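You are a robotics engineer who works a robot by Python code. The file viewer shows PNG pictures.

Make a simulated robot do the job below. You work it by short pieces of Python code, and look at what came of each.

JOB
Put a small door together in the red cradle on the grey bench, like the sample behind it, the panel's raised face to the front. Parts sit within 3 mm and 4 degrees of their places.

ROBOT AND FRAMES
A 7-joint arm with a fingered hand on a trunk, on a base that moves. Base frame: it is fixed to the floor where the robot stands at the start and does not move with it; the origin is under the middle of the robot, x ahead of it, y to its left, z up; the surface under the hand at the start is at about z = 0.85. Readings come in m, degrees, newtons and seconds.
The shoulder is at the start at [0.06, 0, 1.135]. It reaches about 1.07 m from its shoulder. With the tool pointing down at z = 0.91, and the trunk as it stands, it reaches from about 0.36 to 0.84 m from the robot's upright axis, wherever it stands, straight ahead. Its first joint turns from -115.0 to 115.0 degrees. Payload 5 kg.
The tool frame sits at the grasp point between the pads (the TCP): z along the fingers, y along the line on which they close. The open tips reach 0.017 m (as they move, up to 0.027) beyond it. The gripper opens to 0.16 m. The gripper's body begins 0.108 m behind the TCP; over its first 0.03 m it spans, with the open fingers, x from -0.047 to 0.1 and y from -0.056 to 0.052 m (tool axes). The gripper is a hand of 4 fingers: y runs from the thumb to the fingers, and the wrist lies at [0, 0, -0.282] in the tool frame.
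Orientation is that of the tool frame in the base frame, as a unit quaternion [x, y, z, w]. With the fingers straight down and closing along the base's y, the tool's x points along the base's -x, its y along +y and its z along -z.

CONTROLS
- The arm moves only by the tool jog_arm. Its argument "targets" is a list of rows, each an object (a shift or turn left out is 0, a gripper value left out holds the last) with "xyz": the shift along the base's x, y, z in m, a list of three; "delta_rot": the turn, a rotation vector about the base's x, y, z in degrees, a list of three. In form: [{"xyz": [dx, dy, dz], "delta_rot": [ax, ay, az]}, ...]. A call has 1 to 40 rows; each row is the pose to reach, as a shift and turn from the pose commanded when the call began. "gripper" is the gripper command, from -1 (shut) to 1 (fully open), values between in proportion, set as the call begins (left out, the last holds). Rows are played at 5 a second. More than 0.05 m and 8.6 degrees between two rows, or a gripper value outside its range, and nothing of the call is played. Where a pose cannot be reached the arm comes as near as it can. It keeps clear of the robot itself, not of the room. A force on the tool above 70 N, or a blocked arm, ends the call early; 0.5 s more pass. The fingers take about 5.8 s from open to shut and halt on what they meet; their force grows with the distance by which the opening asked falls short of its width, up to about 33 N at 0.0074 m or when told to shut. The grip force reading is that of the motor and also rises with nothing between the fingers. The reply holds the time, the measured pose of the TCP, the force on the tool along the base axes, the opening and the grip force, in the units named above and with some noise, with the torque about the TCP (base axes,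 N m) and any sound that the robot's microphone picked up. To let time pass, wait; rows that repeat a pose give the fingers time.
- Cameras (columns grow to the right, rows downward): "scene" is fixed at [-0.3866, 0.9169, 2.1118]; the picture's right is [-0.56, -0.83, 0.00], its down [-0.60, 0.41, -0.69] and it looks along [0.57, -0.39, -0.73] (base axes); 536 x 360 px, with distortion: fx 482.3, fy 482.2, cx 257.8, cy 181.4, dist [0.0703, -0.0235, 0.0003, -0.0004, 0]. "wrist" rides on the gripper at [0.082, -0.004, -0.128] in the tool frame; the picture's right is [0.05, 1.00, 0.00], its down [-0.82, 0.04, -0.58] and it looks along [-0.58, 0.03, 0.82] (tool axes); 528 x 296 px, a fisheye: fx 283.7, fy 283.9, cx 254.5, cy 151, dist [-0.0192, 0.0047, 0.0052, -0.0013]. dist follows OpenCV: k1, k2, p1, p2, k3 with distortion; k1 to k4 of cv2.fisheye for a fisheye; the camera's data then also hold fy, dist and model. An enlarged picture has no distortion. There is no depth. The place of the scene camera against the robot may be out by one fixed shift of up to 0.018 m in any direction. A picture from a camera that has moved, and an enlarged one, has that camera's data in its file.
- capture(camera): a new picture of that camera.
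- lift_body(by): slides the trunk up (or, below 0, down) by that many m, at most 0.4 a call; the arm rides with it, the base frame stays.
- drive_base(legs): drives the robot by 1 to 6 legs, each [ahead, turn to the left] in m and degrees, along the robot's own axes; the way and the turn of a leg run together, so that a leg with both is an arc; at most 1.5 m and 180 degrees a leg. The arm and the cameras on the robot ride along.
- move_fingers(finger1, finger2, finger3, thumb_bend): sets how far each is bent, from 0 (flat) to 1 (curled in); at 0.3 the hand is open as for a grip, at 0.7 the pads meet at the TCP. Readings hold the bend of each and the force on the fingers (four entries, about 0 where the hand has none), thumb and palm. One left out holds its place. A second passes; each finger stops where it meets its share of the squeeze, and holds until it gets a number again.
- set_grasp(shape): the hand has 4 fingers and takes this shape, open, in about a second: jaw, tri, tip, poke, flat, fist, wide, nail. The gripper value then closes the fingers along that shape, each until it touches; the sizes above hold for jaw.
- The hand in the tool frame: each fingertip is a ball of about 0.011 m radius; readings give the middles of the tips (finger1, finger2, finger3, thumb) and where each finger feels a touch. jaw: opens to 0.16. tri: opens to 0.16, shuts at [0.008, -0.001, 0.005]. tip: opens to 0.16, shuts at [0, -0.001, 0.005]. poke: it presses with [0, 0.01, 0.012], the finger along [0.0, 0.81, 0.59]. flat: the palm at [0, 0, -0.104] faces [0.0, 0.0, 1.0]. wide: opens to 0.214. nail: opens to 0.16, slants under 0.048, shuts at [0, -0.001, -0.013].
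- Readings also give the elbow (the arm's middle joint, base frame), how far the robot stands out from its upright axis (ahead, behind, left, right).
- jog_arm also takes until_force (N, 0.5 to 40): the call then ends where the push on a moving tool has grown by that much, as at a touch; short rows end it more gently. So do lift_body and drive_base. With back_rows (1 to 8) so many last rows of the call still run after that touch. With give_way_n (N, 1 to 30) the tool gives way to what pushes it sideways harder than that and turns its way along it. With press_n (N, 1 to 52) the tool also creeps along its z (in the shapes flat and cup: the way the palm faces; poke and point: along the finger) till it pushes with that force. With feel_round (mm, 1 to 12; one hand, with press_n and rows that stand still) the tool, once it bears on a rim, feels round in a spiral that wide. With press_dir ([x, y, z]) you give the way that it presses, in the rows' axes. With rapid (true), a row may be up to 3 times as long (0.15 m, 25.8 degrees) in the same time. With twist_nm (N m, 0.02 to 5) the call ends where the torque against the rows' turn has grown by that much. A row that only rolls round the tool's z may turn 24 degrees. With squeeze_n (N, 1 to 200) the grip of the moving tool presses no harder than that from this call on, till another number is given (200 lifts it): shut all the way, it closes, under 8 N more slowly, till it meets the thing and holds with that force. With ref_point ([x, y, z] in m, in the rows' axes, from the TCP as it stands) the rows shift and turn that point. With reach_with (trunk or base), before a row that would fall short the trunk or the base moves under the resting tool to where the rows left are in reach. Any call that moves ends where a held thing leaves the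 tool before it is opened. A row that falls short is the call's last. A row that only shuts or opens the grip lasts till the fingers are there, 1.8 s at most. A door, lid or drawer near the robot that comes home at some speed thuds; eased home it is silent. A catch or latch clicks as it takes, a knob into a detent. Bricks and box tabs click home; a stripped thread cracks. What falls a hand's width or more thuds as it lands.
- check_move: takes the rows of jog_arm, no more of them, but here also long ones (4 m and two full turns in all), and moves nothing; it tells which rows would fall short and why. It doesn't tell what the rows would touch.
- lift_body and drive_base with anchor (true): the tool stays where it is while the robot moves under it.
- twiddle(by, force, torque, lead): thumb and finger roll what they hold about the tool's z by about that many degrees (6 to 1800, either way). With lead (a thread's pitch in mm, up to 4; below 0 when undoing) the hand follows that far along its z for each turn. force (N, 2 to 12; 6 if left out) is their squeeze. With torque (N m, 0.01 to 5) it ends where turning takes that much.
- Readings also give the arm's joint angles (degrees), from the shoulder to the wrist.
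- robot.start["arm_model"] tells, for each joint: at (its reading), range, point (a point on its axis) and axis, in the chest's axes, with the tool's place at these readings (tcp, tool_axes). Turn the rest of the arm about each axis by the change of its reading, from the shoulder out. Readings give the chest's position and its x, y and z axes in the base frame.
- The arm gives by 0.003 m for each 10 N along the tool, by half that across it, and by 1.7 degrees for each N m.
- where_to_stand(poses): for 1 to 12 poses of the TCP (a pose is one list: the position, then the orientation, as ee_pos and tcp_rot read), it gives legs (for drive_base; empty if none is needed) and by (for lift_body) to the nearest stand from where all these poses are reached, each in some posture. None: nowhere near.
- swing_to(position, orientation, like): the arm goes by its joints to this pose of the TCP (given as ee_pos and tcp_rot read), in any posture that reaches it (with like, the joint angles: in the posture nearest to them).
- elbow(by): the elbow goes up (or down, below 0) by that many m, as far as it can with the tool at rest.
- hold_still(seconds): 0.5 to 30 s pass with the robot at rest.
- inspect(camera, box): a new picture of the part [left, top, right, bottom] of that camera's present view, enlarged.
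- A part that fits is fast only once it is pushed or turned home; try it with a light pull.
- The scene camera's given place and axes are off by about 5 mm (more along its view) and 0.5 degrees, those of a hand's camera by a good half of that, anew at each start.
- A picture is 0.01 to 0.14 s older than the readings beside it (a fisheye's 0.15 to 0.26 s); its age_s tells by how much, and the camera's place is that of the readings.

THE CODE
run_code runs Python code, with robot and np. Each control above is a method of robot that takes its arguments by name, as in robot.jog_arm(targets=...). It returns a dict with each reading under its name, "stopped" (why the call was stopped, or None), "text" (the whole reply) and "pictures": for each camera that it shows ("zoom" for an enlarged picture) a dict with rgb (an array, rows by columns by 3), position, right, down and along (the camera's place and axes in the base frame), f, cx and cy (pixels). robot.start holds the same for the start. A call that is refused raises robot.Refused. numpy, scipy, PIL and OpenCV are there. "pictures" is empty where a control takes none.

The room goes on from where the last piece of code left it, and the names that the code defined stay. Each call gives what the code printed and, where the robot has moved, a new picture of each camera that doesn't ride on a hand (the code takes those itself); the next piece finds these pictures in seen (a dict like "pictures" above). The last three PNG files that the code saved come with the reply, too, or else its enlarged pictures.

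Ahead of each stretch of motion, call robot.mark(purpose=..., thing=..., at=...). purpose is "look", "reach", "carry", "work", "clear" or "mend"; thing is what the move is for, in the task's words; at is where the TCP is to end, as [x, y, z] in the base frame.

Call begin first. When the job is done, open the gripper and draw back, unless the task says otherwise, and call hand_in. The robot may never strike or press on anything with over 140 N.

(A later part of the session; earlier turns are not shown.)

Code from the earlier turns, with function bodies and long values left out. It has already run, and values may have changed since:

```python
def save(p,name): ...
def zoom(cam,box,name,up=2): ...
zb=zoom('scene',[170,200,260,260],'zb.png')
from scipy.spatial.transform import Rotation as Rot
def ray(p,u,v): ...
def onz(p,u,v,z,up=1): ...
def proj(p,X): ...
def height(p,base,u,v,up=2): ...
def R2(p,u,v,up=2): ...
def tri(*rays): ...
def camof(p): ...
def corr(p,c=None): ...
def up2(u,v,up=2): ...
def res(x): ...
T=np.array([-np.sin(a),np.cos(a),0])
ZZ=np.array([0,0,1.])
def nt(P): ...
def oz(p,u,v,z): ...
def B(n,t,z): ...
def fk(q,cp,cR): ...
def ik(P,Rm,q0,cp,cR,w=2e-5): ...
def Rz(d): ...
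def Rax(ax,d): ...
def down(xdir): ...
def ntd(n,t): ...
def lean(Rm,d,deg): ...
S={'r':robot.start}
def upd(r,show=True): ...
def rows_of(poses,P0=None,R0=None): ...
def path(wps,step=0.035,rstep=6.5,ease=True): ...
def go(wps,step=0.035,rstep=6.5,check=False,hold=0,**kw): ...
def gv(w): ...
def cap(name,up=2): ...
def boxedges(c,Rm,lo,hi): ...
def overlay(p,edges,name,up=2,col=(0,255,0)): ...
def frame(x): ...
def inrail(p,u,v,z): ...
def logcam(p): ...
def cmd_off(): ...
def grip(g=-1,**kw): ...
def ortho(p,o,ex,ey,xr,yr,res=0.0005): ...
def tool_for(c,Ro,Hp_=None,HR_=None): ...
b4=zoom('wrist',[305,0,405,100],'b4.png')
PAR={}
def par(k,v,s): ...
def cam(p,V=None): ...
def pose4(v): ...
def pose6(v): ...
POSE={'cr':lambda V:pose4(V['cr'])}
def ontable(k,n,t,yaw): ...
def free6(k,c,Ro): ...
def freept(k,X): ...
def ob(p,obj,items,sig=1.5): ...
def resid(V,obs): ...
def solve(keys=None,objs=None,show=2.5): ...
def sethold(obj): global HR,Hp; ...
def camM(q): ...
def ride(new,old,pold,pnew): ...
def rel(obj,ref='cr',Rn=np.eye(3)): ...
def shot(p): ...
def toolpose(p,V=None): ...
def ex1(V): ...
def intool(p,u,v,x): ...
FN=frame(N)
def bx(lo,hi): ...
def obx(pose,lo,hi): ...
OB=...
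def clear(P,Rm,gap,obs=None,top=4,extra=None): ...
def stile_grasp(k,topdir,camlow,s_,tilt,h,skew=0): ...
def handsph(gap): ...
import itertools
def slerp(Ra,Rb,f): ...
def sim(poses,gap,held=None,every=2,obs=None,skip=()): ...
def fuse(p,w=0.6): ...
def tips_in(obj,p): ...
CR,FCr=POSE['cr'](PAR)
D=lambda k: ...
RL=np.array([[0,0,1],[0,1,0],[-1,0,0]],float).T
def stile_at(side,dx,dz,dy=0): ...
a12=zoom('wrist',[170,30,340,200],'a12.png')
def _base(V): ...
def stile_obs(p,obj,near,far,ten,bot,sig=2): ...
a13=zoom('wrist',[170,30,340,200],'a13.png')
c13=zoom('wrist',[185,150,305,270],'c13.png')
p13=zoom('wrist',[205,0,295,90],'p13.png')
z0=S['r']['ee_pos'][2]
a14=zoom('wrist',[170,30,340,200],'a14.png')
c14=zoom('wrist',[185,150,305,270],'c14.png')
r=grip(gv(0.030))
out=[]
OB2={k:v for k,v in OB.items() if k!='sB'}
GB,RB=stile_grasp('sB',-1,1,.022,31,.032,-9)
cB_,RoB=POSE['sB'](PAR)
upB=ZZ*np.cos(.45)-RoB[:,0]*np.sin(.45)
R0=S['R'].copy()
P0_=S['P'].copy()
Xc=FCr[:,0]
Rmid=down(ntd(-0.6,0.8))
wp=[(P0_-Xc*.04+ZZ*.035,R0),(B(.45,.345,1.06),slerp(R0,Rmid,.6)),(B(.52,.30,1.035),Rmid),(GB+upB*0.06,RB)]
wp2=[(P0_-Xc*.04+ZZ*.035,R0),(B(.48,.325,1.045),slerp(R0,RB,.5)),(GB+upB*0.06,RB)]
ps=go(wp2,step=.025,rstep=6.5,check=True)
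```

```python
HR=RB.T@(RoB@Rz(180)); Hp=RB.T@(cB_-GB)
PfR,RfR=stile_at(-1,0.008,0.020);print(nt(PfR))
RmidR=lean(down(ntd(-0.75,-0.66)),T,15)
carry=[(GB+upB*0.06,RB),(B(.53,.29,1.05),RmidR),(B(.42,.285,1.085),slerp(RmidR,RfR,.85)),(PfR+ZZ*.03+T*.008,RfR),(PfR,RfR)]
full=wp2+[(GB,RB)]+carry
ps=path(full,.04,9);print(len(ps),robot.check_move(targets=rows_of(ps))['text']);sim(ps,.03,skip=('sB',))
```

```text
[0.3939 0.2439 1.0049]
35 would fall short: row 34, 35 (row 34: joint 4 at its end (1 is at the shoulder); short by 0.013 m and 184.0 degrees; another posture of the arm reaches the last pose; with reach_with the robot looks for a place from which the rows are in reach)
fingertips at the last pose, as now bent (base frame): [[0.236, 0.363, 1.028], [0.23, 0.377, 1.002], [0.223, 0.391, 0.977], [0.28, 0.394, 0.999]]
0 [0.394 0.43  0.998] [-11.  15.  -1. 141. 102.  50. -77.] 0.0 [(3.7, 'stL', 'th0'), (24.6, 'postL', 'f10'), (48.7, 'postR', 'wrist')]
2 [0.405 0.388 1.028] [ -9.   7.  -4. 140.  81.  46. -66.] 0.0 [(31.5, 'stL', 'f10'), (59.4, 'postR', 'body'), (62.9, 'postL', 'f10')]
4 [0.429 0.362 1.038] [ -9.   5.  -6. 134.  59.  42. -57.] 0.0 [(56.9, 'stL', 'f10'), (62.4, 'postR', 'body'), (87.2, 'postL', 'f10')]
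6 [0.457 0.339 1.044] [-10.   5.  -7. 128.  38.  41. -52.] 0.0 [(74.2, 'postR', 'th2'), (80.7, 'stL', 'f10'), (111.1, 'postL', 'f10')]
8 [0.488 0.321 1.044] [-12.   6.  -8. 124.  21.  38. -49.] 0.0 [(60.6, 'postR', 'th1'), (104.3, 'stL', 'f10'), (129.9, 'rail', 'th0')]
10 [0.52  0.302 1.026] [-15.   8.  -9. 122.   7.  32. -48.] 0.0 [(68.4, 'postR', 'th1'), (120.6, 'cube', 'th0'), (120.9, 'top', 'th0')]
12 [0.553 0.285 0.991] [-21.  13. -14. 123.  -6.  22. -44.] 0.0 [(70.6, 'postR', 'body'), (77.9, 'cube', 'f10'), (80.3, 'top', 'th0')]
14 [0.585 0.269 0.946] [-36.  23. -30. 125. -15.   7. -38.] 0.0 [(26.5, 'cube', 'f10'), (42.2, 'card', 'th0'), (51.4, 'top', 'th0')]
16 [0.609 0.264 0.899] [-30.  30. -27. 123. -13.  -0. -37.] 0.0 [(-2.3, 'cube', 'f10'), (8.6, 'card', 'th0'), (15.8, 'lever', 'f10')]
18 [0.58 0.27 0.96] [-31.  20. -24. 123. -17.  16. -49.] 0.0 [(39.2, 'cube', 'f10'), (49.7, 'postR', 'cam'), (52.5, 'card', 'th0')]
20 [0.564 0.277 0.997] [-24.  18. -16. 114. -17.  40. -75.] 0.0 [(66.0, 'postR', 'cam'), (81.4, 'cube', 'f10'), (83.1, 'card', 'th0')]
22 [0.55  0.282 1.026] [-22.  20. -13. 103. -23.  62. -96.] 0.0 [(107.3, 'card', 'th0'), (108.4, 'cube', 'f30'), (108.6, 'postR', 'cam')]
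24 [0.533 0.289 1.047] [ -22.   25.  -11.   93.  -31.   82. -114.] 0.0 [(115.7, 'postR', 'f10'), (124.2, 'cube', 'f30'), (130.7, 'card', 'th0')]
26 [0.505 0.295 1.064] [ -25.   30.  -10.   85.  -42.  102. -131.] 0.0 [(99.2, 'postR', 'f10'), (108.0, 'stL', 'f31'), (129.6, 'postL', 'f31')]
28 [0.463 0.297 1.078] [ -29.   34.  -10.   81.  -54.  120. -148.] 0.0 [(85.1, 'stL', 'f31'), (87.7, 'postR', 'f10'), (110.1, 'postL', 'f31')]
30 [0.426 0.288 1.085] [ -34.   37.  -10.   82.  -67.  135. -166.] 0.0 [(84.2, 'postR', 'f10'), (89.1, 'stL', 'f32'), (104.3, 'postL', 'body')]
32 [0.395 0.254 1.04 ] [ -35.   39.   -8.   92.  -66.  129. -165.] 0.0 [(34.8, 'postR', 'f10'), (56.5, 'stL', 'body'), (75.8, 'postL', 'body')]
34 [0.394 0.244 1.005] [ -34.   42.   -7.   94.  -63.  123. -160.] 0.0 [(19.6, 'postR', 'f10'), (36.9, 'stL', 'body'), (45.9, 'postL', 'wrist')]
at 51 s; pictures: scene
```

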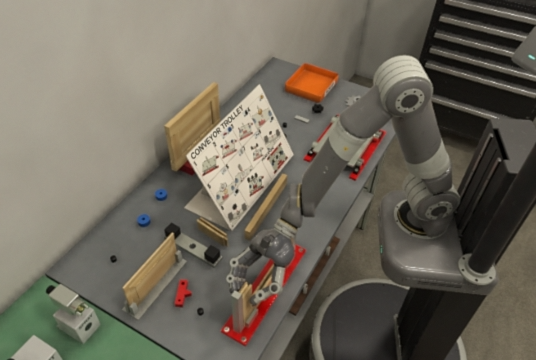

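```python
def rows_of(poses,P0=None,R0=None):
    P0=S['P'] if P0 is None else P0; R0=S['R'] if R0 is None else R0; out=[];last=np.zeros(3)
    for P,Rm in poses:
        v=np.degrees(Rot.from_matrix(Rm@R0.T).as_rotvec());n=np.linalg.norm(v)
        if n>90:
            v2=v*(1-360/n)
            if np.linalg.norm(v2-last)<np.linalg.norm(v-last): v=v2
        last=v;out.append({'xyz':[float(x) for x in P-P0],'delta_rot':[float(x) for x in v]})
    return out
ck=robot.check_move(targets=rows_of(ps))['text'];print(ck);assert 'every row' in ck
robot.mark(purpose='reach',thing='second upright of the door',at=list(map(float,GB)))
r=go(wp2,step=.022,rstep=6.5,hold=1)
r=upd(robot.move_fingers(finger1=0.0));print(r['fingertips'],r['bend'])
w16=cap('w16.png');logcam(w16);overlay(w16,boxedges(*POSE['sB'](PAR),[-.055,-.0095,0],[.055,.0095,.044])+boxedges(OB['cube'][0],FN,-OB['cube'][2],OB['cube'][2]),'w16.png')
b16=zoom('wrist',[160,0,360,200],'b16.png')
s16=zoom('scene',[170,180,290,270],'s16.png')
```

```text
every row is in reach
fingertips at the last pose, as now bent (base frame): [[0.236, 0.363, 1.028], [0.23, 0.377, 1.002], [0.223, 0.391, 0.977], [0.28, 0.395, 0.999]]
t 56.0 stop None nt [0.5889 0.2684 0.9409] F [ 0.1  0.5 -0.8] M [0.03 0.03 0.  ] gap 0.0292 gf 0.0 ff [0.1, 0.1, 0.0, 0.1, 0.0, 0.0] q [-34.4, 23.1, -28.7, 125.1, -24.0, 6.1, -29.7]
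  err mm [ 1.2  0.9 -1.6] deg [ 0.33  0.16 -0.4 ]
t 57.3 stop None nt [0.5886 0.2687 0.9412] F [-0.1  0.6 -0.6] M [ 0.   -0.02 -0.01] gap 0.0997 gf 0.0 ff [0.1, 0.1, 0.0, 0.0, 0.0, 0.0] q [-34.6, 23.1, -28.9, 125.2, -24.0, 6.0, -29.6]
[[0.0301, 0.0827, 0.0053], [-0.0003, 0.0248, 0.0062], [-0.0297, 0.0261, 0.0052], [0.0, -0.0279, 0.0039]] [0.34, 0.63, 0.62, 0.63]
cam in tool [ 0.0799 -0.0035 -0.1265] [-28.1586 -26.6037  84.0134]
b16.png (528, 528, 3) 637.9 247.7 405.5
s16.png (357, 536, 3) 1920.6 378.2 5.4
at 57 s; pictures: scene, w16.png, b16.png, s16.png
```

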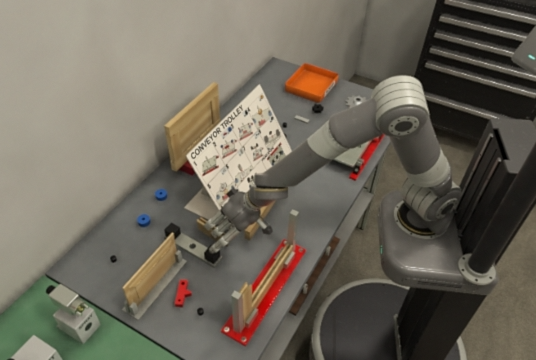

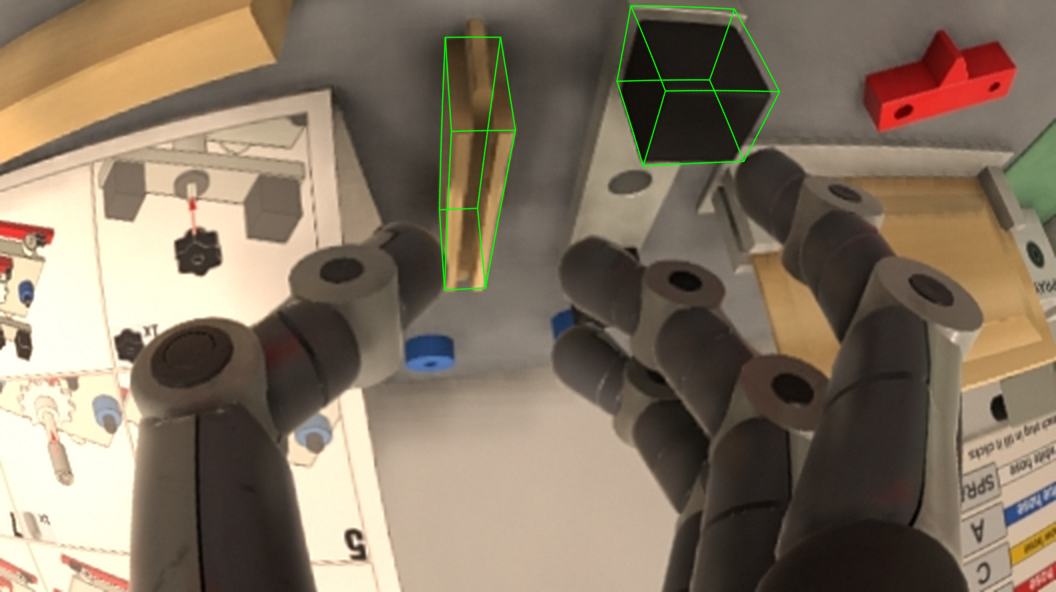

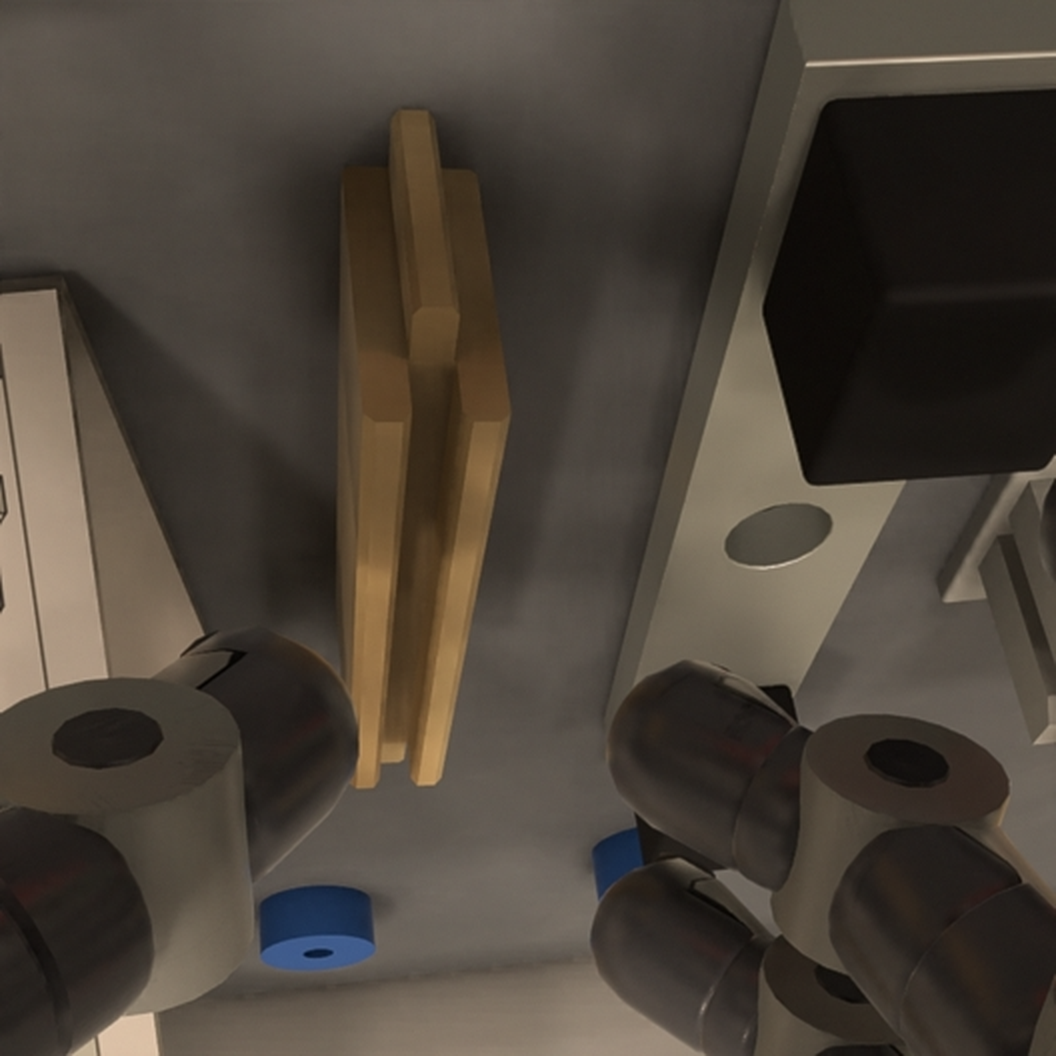

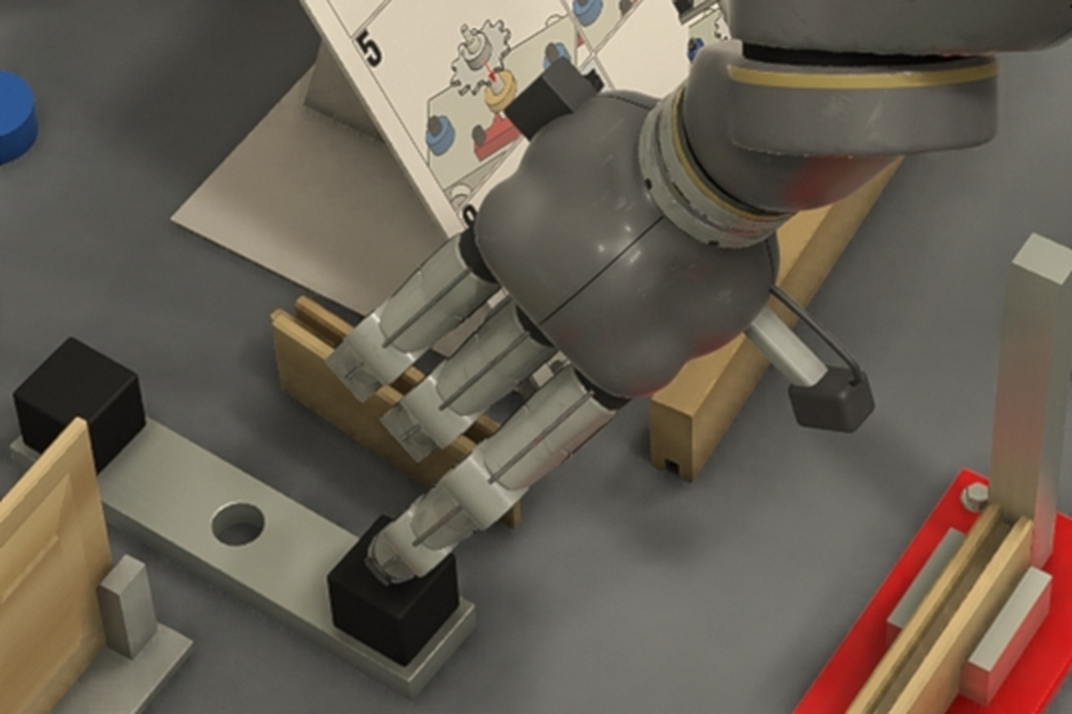

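```python
r=upd(robot.move_fingers(finger1=0.0));print(r['fingertips'],r['bend'])
w17=cap('w17.png')
b17=zoom('wrist',[160,0,360,200],'b17.png')
s17=zoom('scene',[170,180,290,270],'s17.png')
```

```text
t 58.6 stop None nt [0.5886 0.2687 0.9412] F [-0.1 -0.5 -0.2] M [0.01 0.   0.  ] gap 0.1345 gf 0.0 ff [0.0, 0.1, 0.0, 0.1, 0.0, 0.0] q [-34.6, 23.1, -28.9, 125.2, -24.0, 6.0, -29.6]
[[0.0302, 0.1182, -0.0095], [-0.0003, 0.0248, 0.0062], [-0.0297, 0.0261, 0.0052], [0.0, -0.0279, 0.0039]] [0.08, 0.63, 0.62, 0.63]
b17.png (528, 528, 3) 637.9 247.7 405.5
s17.png (357, 536, 3) 1920.6 378.2 5.4
at 59 s; pictures: scene, w17.png, b17.png, s17.png
```

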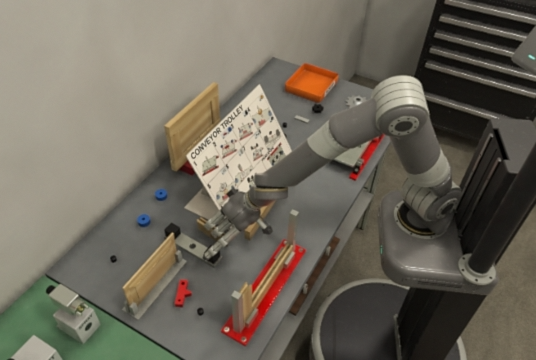

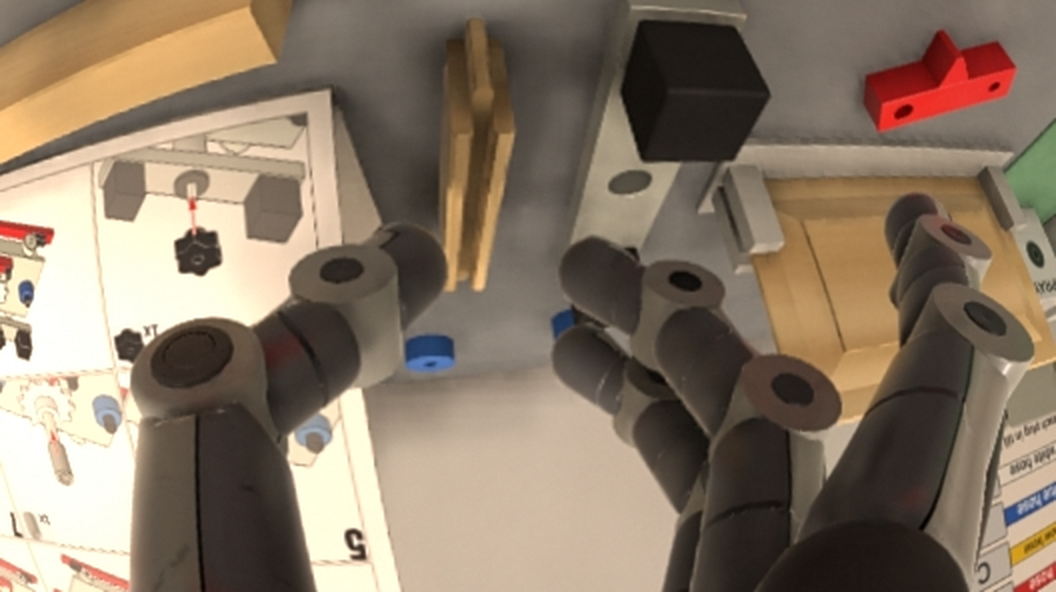

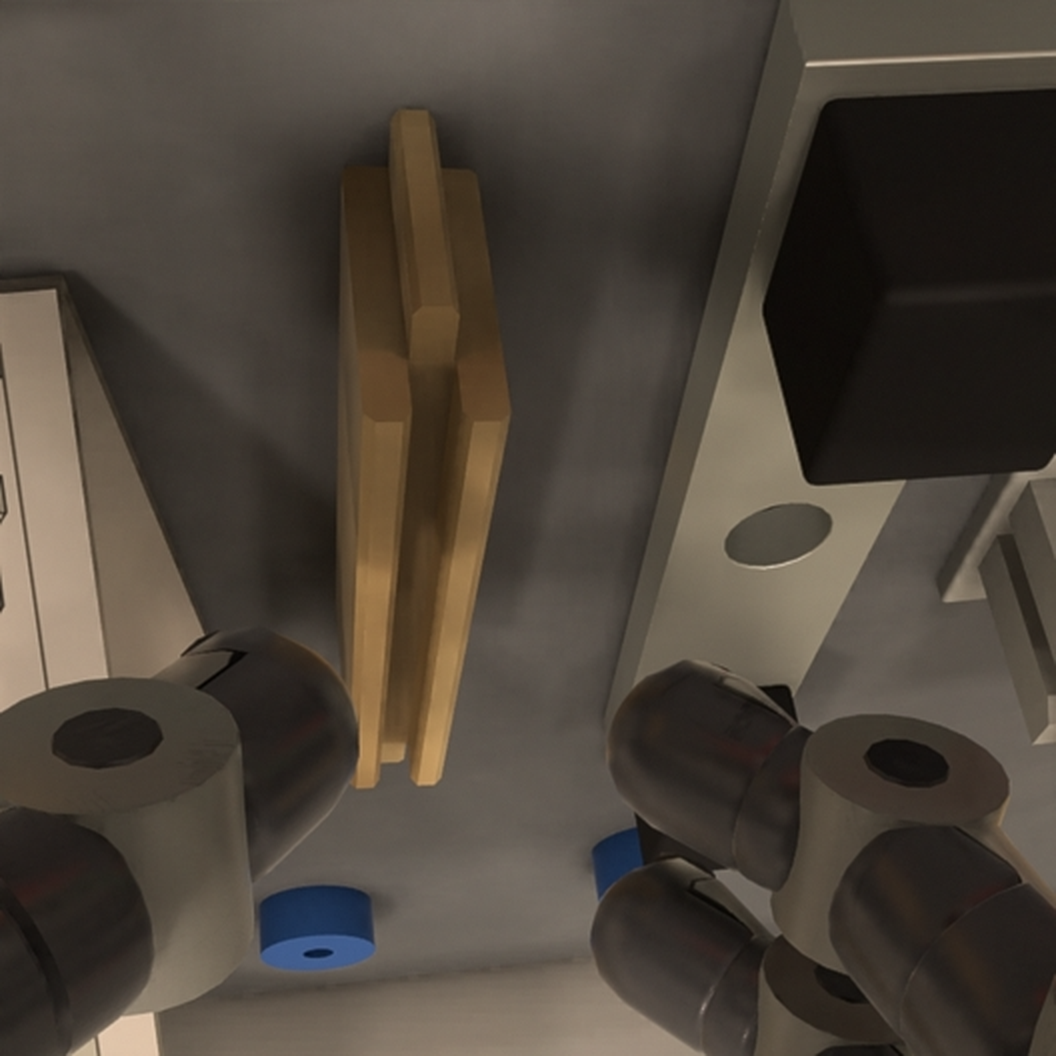

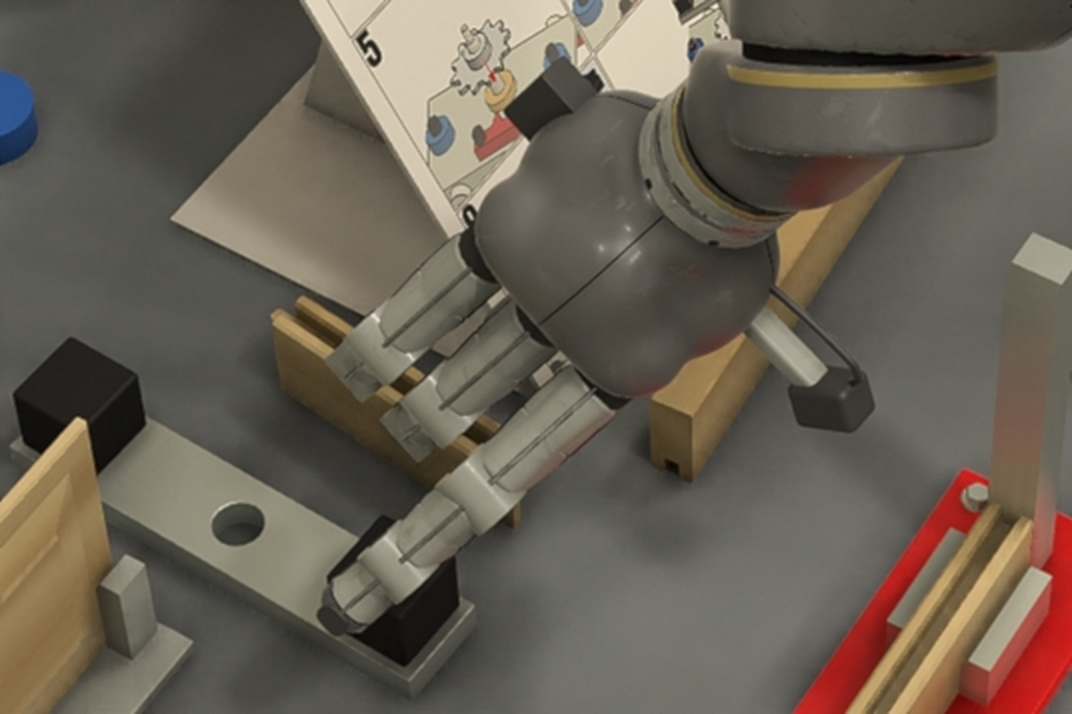

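```python
def _sbf(V): c,Ro=POSE['sB'](V); return c,Ro@Rz(180)
POSE['sBf']=_sbf
stile_obs(b17,'sBf',[(362,413),(374,421),(403,421),(473,421),(503,420),(511,411)],[(357,788),(375,787),(417,785),(436,785)],[(419,307),(450,307)],[(401,111),(428,111)])
ob(b17,'sBf',[(365,168,'Ls,0,0',1),(460,170,'Ls,0,0',1),(480,200,'Ls,-W,0',2)],2)
solve(['sB',shot(b17)],['sB','sBf']);print(PAR['sB'],PAR[shot(b17)]*1000)
print(tri(R2(cam(b17),57,290),R2(cam(zb),735,366))[0]@FN, nt(onz(cam(b17),884,303,.899,2)),nt(onz(cam(b17),808,485,.899,2)),tri(R2(cam(b17),808,485),R2(cam(b4),418,285),R2(cam(zb),486,534)))
print(intool(w17,987,316,.043),intool(w17,955,233,.0414),intool(w17,341,269,.0147),intool(w17,192,355,.0162))
tips_in('sBf',b17)
IDLE={'f1'}
for s_ in (.02,.023,.026):
    GB,RB=stile_grasp('sB',-1,1,s_,30.5,.032,-9)
    for u in (0,.01,.02,.03): print(s_,u,clear(GB+upB*u,RB,.0295,OB2))
Xf=np.linspace([.03,.1182,-.0095],[.03,.105,-.031],5);print([nt(GB+RB@x) for x in list(Xf[[0,-1]])+[np.array([.03,.078,-.066])]])
```

```text
cost 7.1 n 26
[ 0.6381  0.261  -1.7029] [-0.2103 -1.4248  0.1936 -0.6974 -0.5681 -2.412 ]
[0.5936 0.2162 0.8574] [0.5675 0.3205 0.899 ] [0.6007 0.3188 0.899 ] (array([0.4087, 0.5454, 0.898 ]), [np.float64(0.3), np.float64(1.1), np.float64(1.2)])
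[ 0.043   0.0811 -0.0697] [ 0.0414  0.1045 -0.0335] [ 0.0147 -0.0369 -0.0219] [ 0.0162 -0.0587 -0.0558]
[[  87.6 -117.1   96.7]
 [  46.4  -27.1   86.2]
 [  21.8  -28.1  102.3]
 [  43.8   25.3   80.7]]
[[1662.  609.]
 [ 683.  740.]
 [ 664.  928.]
 [ 249.  728.]]
0.02 0 [(2.0, 'card', 'th0'), (5.2, 'cube', 'f20'), (17.8, 'table', 'th0'), (21.7, 'cardbase', 'th0')]
0.02 0.01 [(7.0, 'card', 'th0'), (7.9, 'cube', 'f20'), (26.8, 'table', 'th0'), (28.3, 'lever', 'f20')]
0.02 0.02 [(11.9, 'card', 'th0'), (13.6, 'cube', 'f20'), (35.2, 'lever', 'f20'), (35.9, 'table', 'th0')]
0.02 0.03 [(16.9, 'card', 'th0'), (19.8, 'cube', 'f20'), (41.9, 'top', 'th1'), (42.7, 'lever', 'f20')]
0.023 0 [(3.5, 'cube', 'f20'), (3.8, 'card', 'th0'), (17.8, 'table', 'th0'), (21.9, 'lever', 'f20')]
0.023 0.01 [(7.1, 'cube', 'f20'), (8.6, 'card', 'th0'), (26.8, 'table', 'th0'), (28.1, 'lever', 'f20')]
0.023 0.02 [(13.3, 'cube', 'f20'), (13.6, 'card', 'th0'), (35.0, 'lever', 'f20'), (35.9, 'table', 'th0')]
0.023 0.03 [(18.7, 'card', 'th0'), (19.5, 'cube', 'f20'), (39.7, 'top', 'th1'), (42.6, 'lever', 'f20')]
0.026 0 [(2.3, 'cube', 'f20'), (5.4, 'card', 'th0'), (17.8, 'table', 'th0'), (21.6, 'lever', 'f20')]
0.026 0.01 [(6.8, 'cube', 'f20'), (10.4, 'card', 'th0'), (26.8, 'table', 'th0'), (27.8, 'lever', 'f20')]
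0.026 0.02 [(13.1, 'cube', 'f20'), (15.3, 'card', 'th0'), (34.6, 'top', 'th1'), (34.8, 'lever', 'f20')]
0.026 0.03 [(19.2, 'cube', 'f20'), (20.7, 'card', 'th0'), (37.6, 'top', 'th1'), (42.4, 'lever', 'f20')]
[array([0.5853, 0.3841, 0.8973]), array([0.5735, 0.3691, 0.9138]), array([0.554 , 0.3393, 0.94  ])]
at 59 s; pictures: none, as the robot has not moved
```

```python
fuse(b17,1)
GB,RB=stile_grasp('sB',-1,1,.024,30.5,.032,-9)
r=go([(GB+upB*0.032,RB),(GB,RB)],step=0.005,until_force=3);print(r['bend'],r.get('touch'))
w18=cap('w18.png');logcam(w18)
b18=zoom('wrist',[170,30,340,200],'b18.png')
s18=zoom('scene',[180,205,270,265],'s18.png')
```

```text
t 61.9 stop None nt [0.6091 0.2644 0.8892] F [ 1.   0.6 -0.8] M [-0.03 -0.01 -0.02] gap 0.1419 gf 0.0 ff [0.1, 0.0, 0.0, 0.1, 0.0, 0.0] q [-29.2, 31.1, -25.5, 122.7, -22.1, -0.7, -28.1]
  err mm [-2.7  0.2  0.7] deg [-0.02  0.05  0.14]
[0.0, 0.63, 0.62, 0.63] None
cam in tool [ 0.0815 -0.0037 -0.1287] [-28.1388 -26.6759  84.0643]
b18.png (528, 528, 3) 795.0 262.1 379.9
s18.png (357, 536, 3) 2875.7 463.0 -140.5
at 62 s; pictures: scene, w18.png, b18.png, s18.png
```

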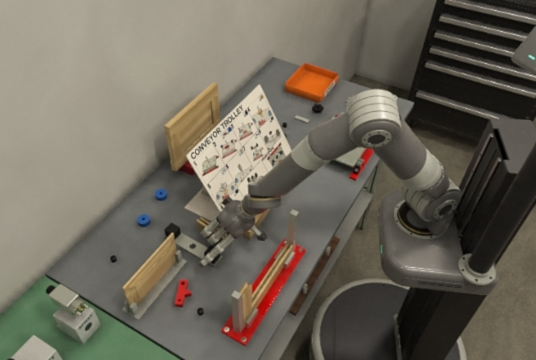

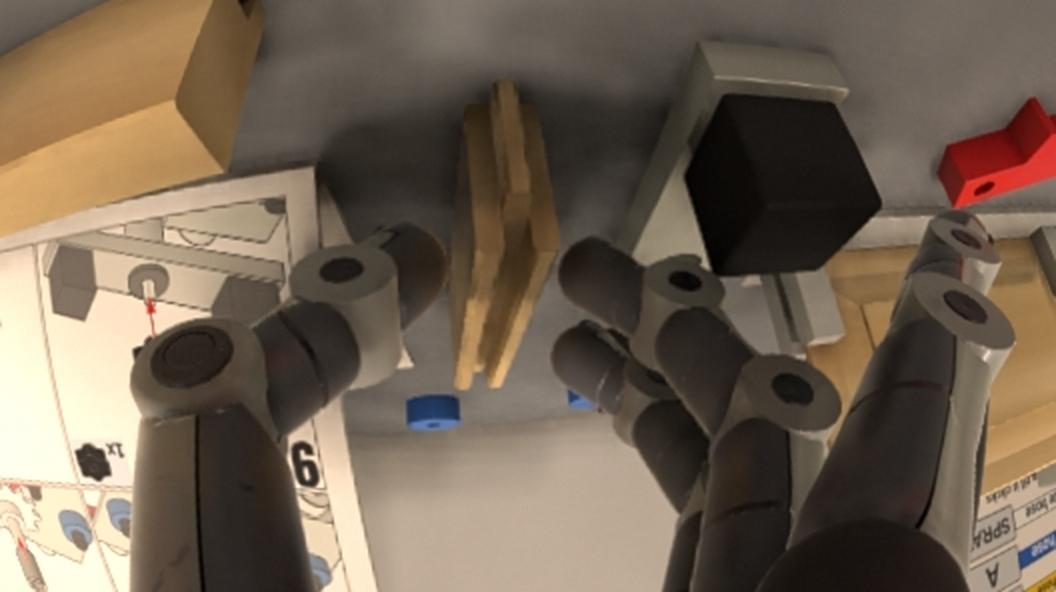

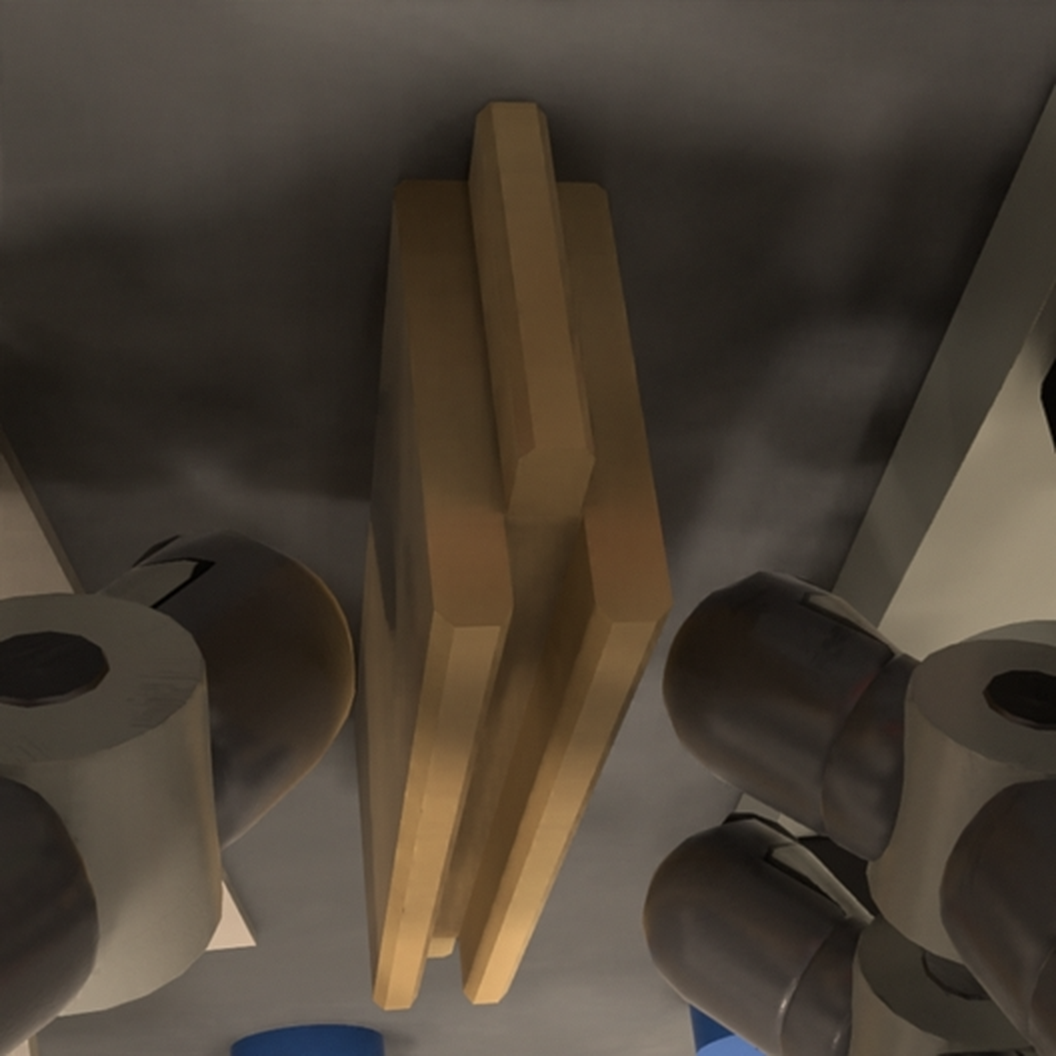

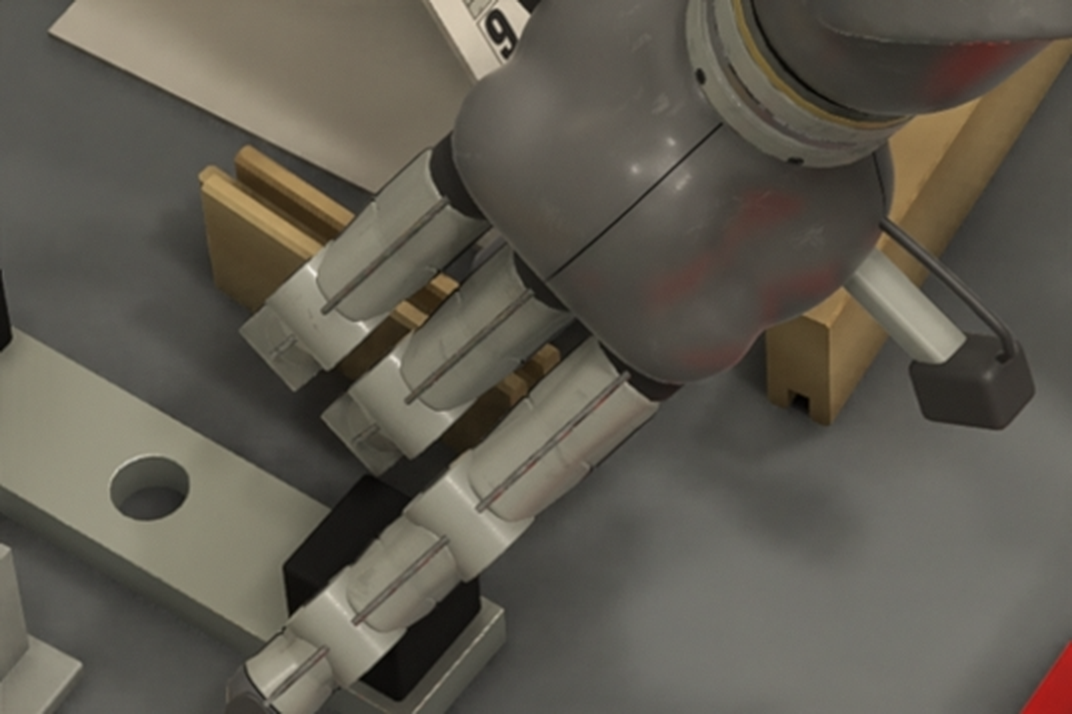

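```python
stile_obs(b18,'sBf',[(434,612),(455,627),(501,626),(611,622),(657,621),(671,605)],[(384,1009),(410,1008),(471,1004),(498,1003)],[(534,449),(581,448)],[(493,102),(535,103)])
ob(b18,'sBf',[(430,181,'Ls,0,0',1),(580,183,'Ls,0,0',1),(611,215,'Ls,-W,0',2)],2)
solve([shot(b18)],['sBf']);tips_in('sBf',b18)
P_,R_=toolpose(b18);c,Ro=POSE['sBf'](PAR);t2=Ro.T@(P_+R_@np.array(S['r']['fingertips'][1])-c);print(t2)
assert t2[2]<0.037 and t2[0]<0.028
r=upd(robot.move_fingers(finger2=0.72,thumb_bend=0.72));print(r['fingertips'],r['bend'],r.get('touch'))
b19=zoom('wrist',[170,30,340,200],'b19.png')
```

```text
cost 13.4 n 34
[[  71.7 -120.9   49.9]
 [  26.1  -25.6   34.2]
 [   1.4  -26.9   50.2]
 [  23.    26.8   29. ]]
[[2114.  541.]
 [ 758.  671.]
 [ 734.  905.]
 [ 217.  656.]]
[ 0.0261 -0.0256  0.0342]
t 63.2 stop None nt [0.6085 0.2636 0.8898] F [-0.3 -0.9 -0.4] M [ 0.04  0.02 -0.01] gap 0.1144 gf 18.9 ff [0.0, 19.1, 0.6, 0.1, 17.8, 0.1] q [-29.0, 31.1, -25.3, 122.7, -22.1, -0.8, -28.2]
[[0.0304, 0.1248, -0.015], [-0.0006, 0.034, 0.0107], [-0.0297, 0.0261, 0.0052], [-0.0002, -0.0001, -0.0024]] [0.0, 0.57, 0.62, 0.77] [None, [0.0013, 0.0266, 0.0067], [-0.0248, 0.0217, 0.0136], [-0.0001, 0.008, 0.0013]]
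b19.png (528, 528, 3) 795.0 262.1 379.9
at 63 s; pictures: scene, b19.png
```

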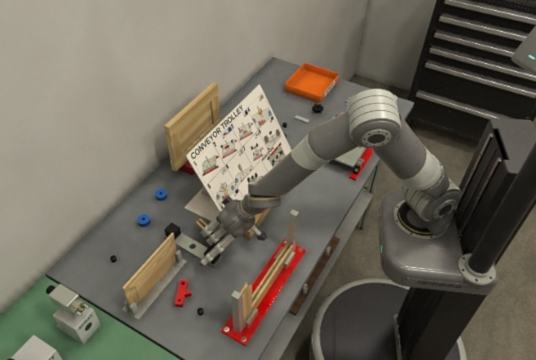

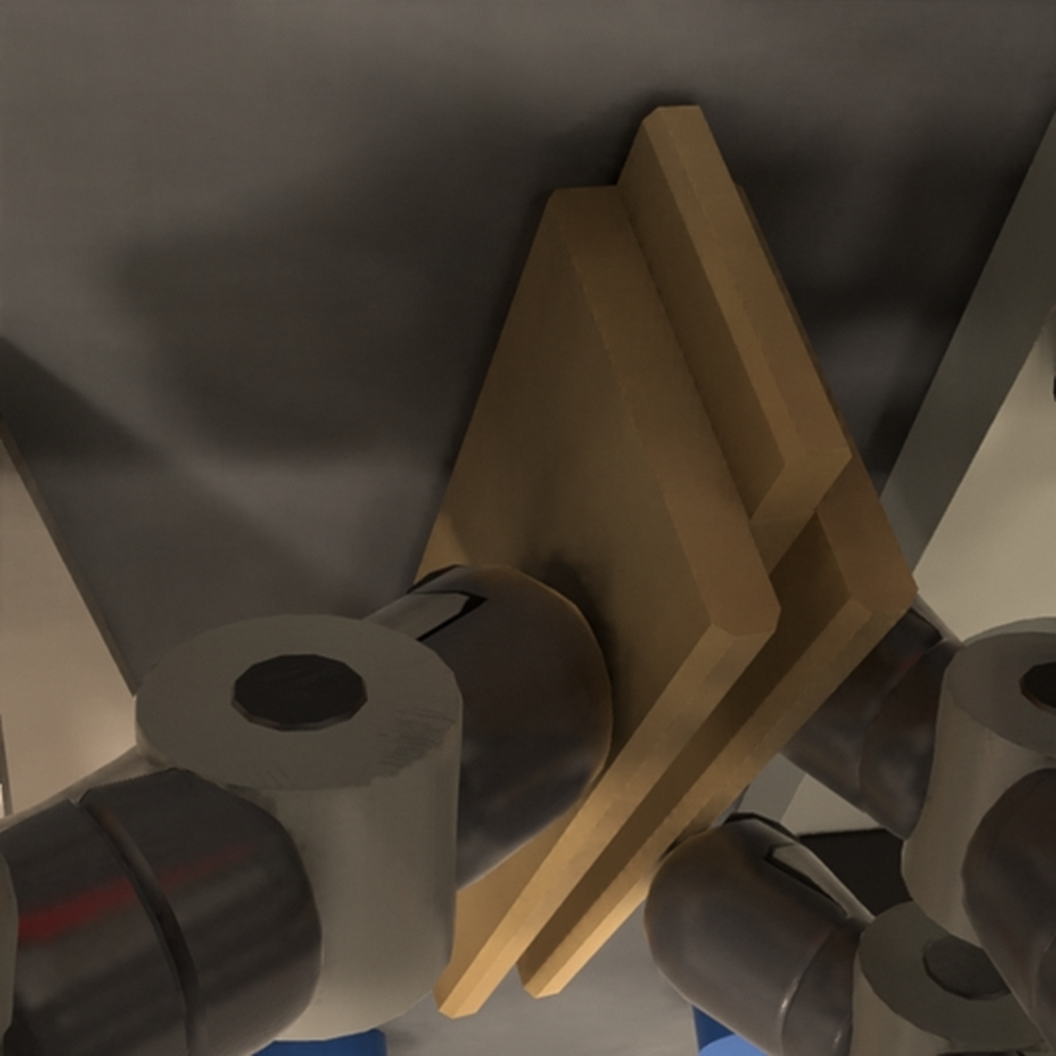

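```python
print(S['r']['text'])
w19=cap('w19.png')
s19=zoom('scene',[180,205,270,265],'s19.png')
free6('hB0',*POSE['sBf'](PAR))
stile_obs(b19,'hB0',[(712,624),(733,638),(773,630),(872,616),(910,609),(919,591)],[(454,1018),(476,1012),(534,997),(557,992)],[(804,449),(840,447)],[(659,108),(696,105)])
solve(['hB0'],['hB0']);rel('hB0','sBf');tips_in('hB0',b19)
```

```text
time_s: 63.2
ee_pos: [0.4384, 0.4976, 0.8898]
tcp_rot: [-0.169, 0.947, 0.115, 0.247]
ft_force: [0.1, -0.9, -0.4]
mean force: [-0.16, -0.18, 0.54]
moment: [0.03, 0.04, -0.01]
finger_gap: 0.1144
gripper_force: 18.9
shape: fingers
bend: [0.0, 0.57, 0.62, 0.77]
finger forces: [0.0, 19.1, 0.6, 0.1, 17.8, 0.1]
fingertips: [[0.0304, 0.1248, -0.015], [-0.0006, 0.034, 0.0107], [-0.0297, 0.0261, 0.0052], [-0.0002, -0.0001, -0.0024]]
touch: [-, [0.0013, 0.0266, 0.0067], [-0.0248, 0.0217, 0.0136], [-0.0001, 0.008, 0.0013]]
joint angles: [-29.0, 31.1, -25.3, 122.7, -22.1, -0.8, -28.2]
elbow: [0.13, 0.2685, 1.4451]
trunk travel left (down, up): [-0.744, 0.246]
robot x, y, heading: [0.0328, 0.0013, 49.1]
stands out: [0.7, 0.302, 0.345, 0.345]
chest position: [0.0309, -0.0003, 1.1357]
chest axes: [[0.6529, 0.7575, -0.0001], [-0.7575, 0.6529, -0.0001], [0.0, 0.0001, 1.0]]
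s19.png (357, 536, 3) 2875.7 463.0 -140.5
  big hB0 Ls+tl,-tw+tc,H-gd [840. 447.] [6.1 0.3]
cost 10.5 n 14
hB0 in sBf [ 2.92 -4.74  3.12] [11.28 -0.91 -6.47]
[[ 81.8 -94.6  68.1]
 [ 25.3 -20.1  34.6]
 [  1.5 -10.6  51.5]
 [ 25.3  16.4  33.7]]
[[2114.  541.]
 [ 843.  654.]
 [ 734.  905.]
 [ 504.  707.]]
at 63 s; pictures: w19.png, s19.png
```

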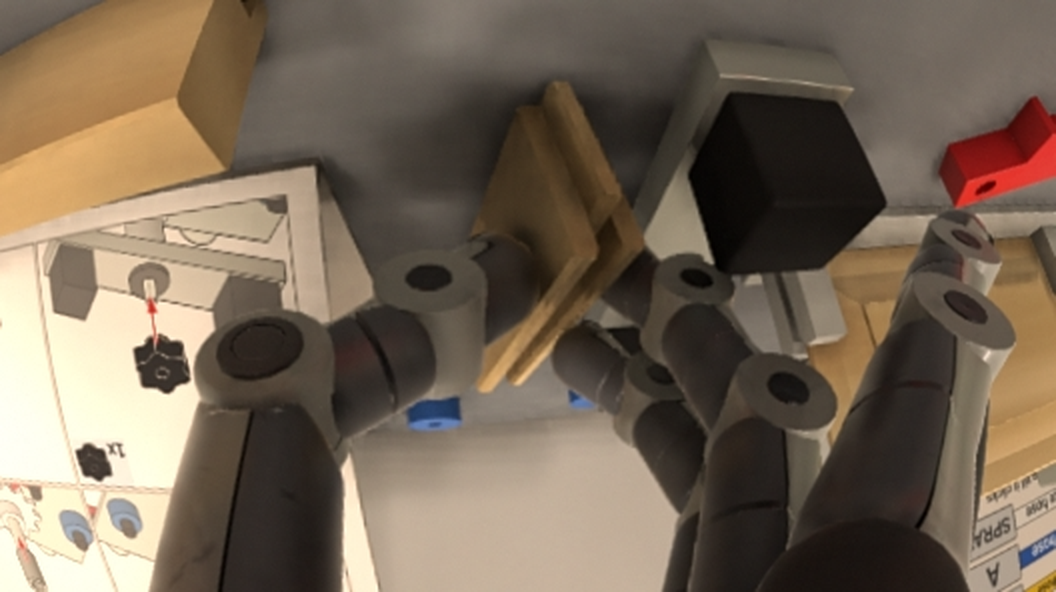

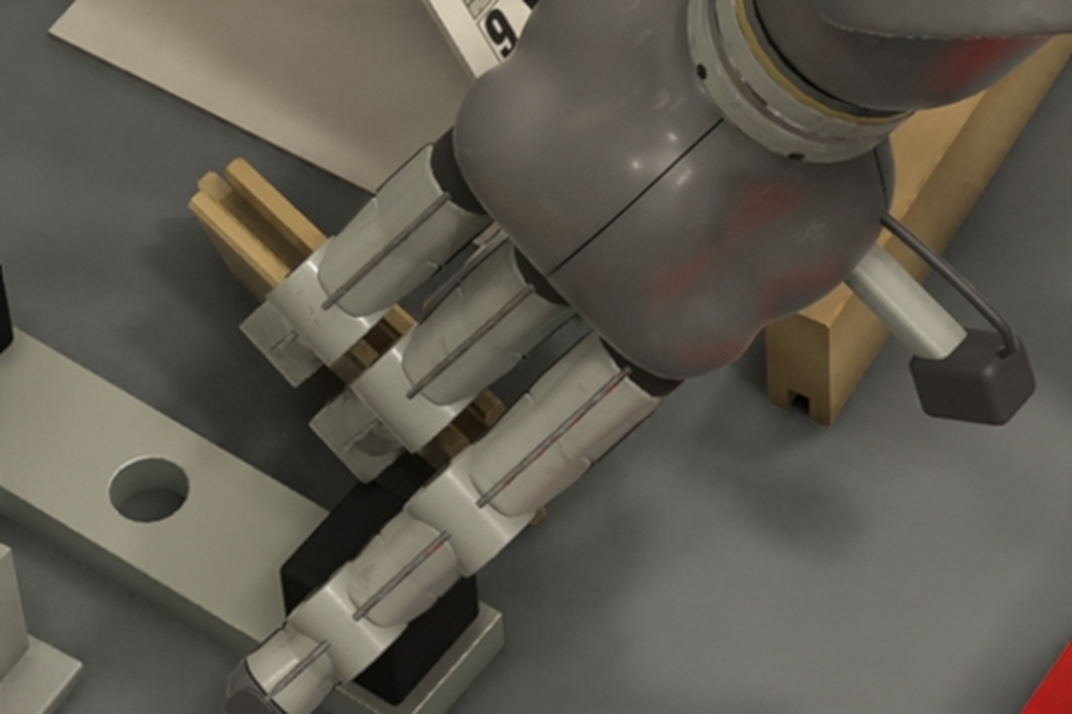

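```python
fuse(b19,1);sethold('hB0')
robot.mark(purpose='carry',thing='second upright of the door',at=list(map(float,stile_at(-1,0.0005,0)[0])))
r=go([(S['P']+upB*0.065,S['R'])],step=0.012,hold=2);print(r['bend'],r.get('touch'))
b20=zoom('wrist',[170,30,340,200],'b20.png')
s20=zoom('scene',[170,180,290,270],'s20.png')
```

```text
t 65.2 stop None nt [0.5807 0.2665 0.9496] F [ 0.7 -0.1  0.4] M [-0.03  0.01 -0.03] gap 0.113 gf 18.0 ff [0.1, 17.4, 0.7, 0.0, 17.9, 0.0] q [-34.7, 21.3, -28.6, 125.9, -25.1, 7.7, -30.3]
  err mm [-1.4 -0.5  1.5] deg [-0.09  0.11  0.09]
[0.0, 0.57, 0.62, 0.77] [None, [0.0, 0.0287, 0.0063], [-0.025, 0.022, 0.013], [-0.0003, 0.0101, 0.0006]]
b20.png (528, 528, 3) 795.0 262.1 379.9
s20.png (357, 536, 3) 1920.6 378.2 5.4
at 65 s; pictures: scene, b20.png, s20.png
```

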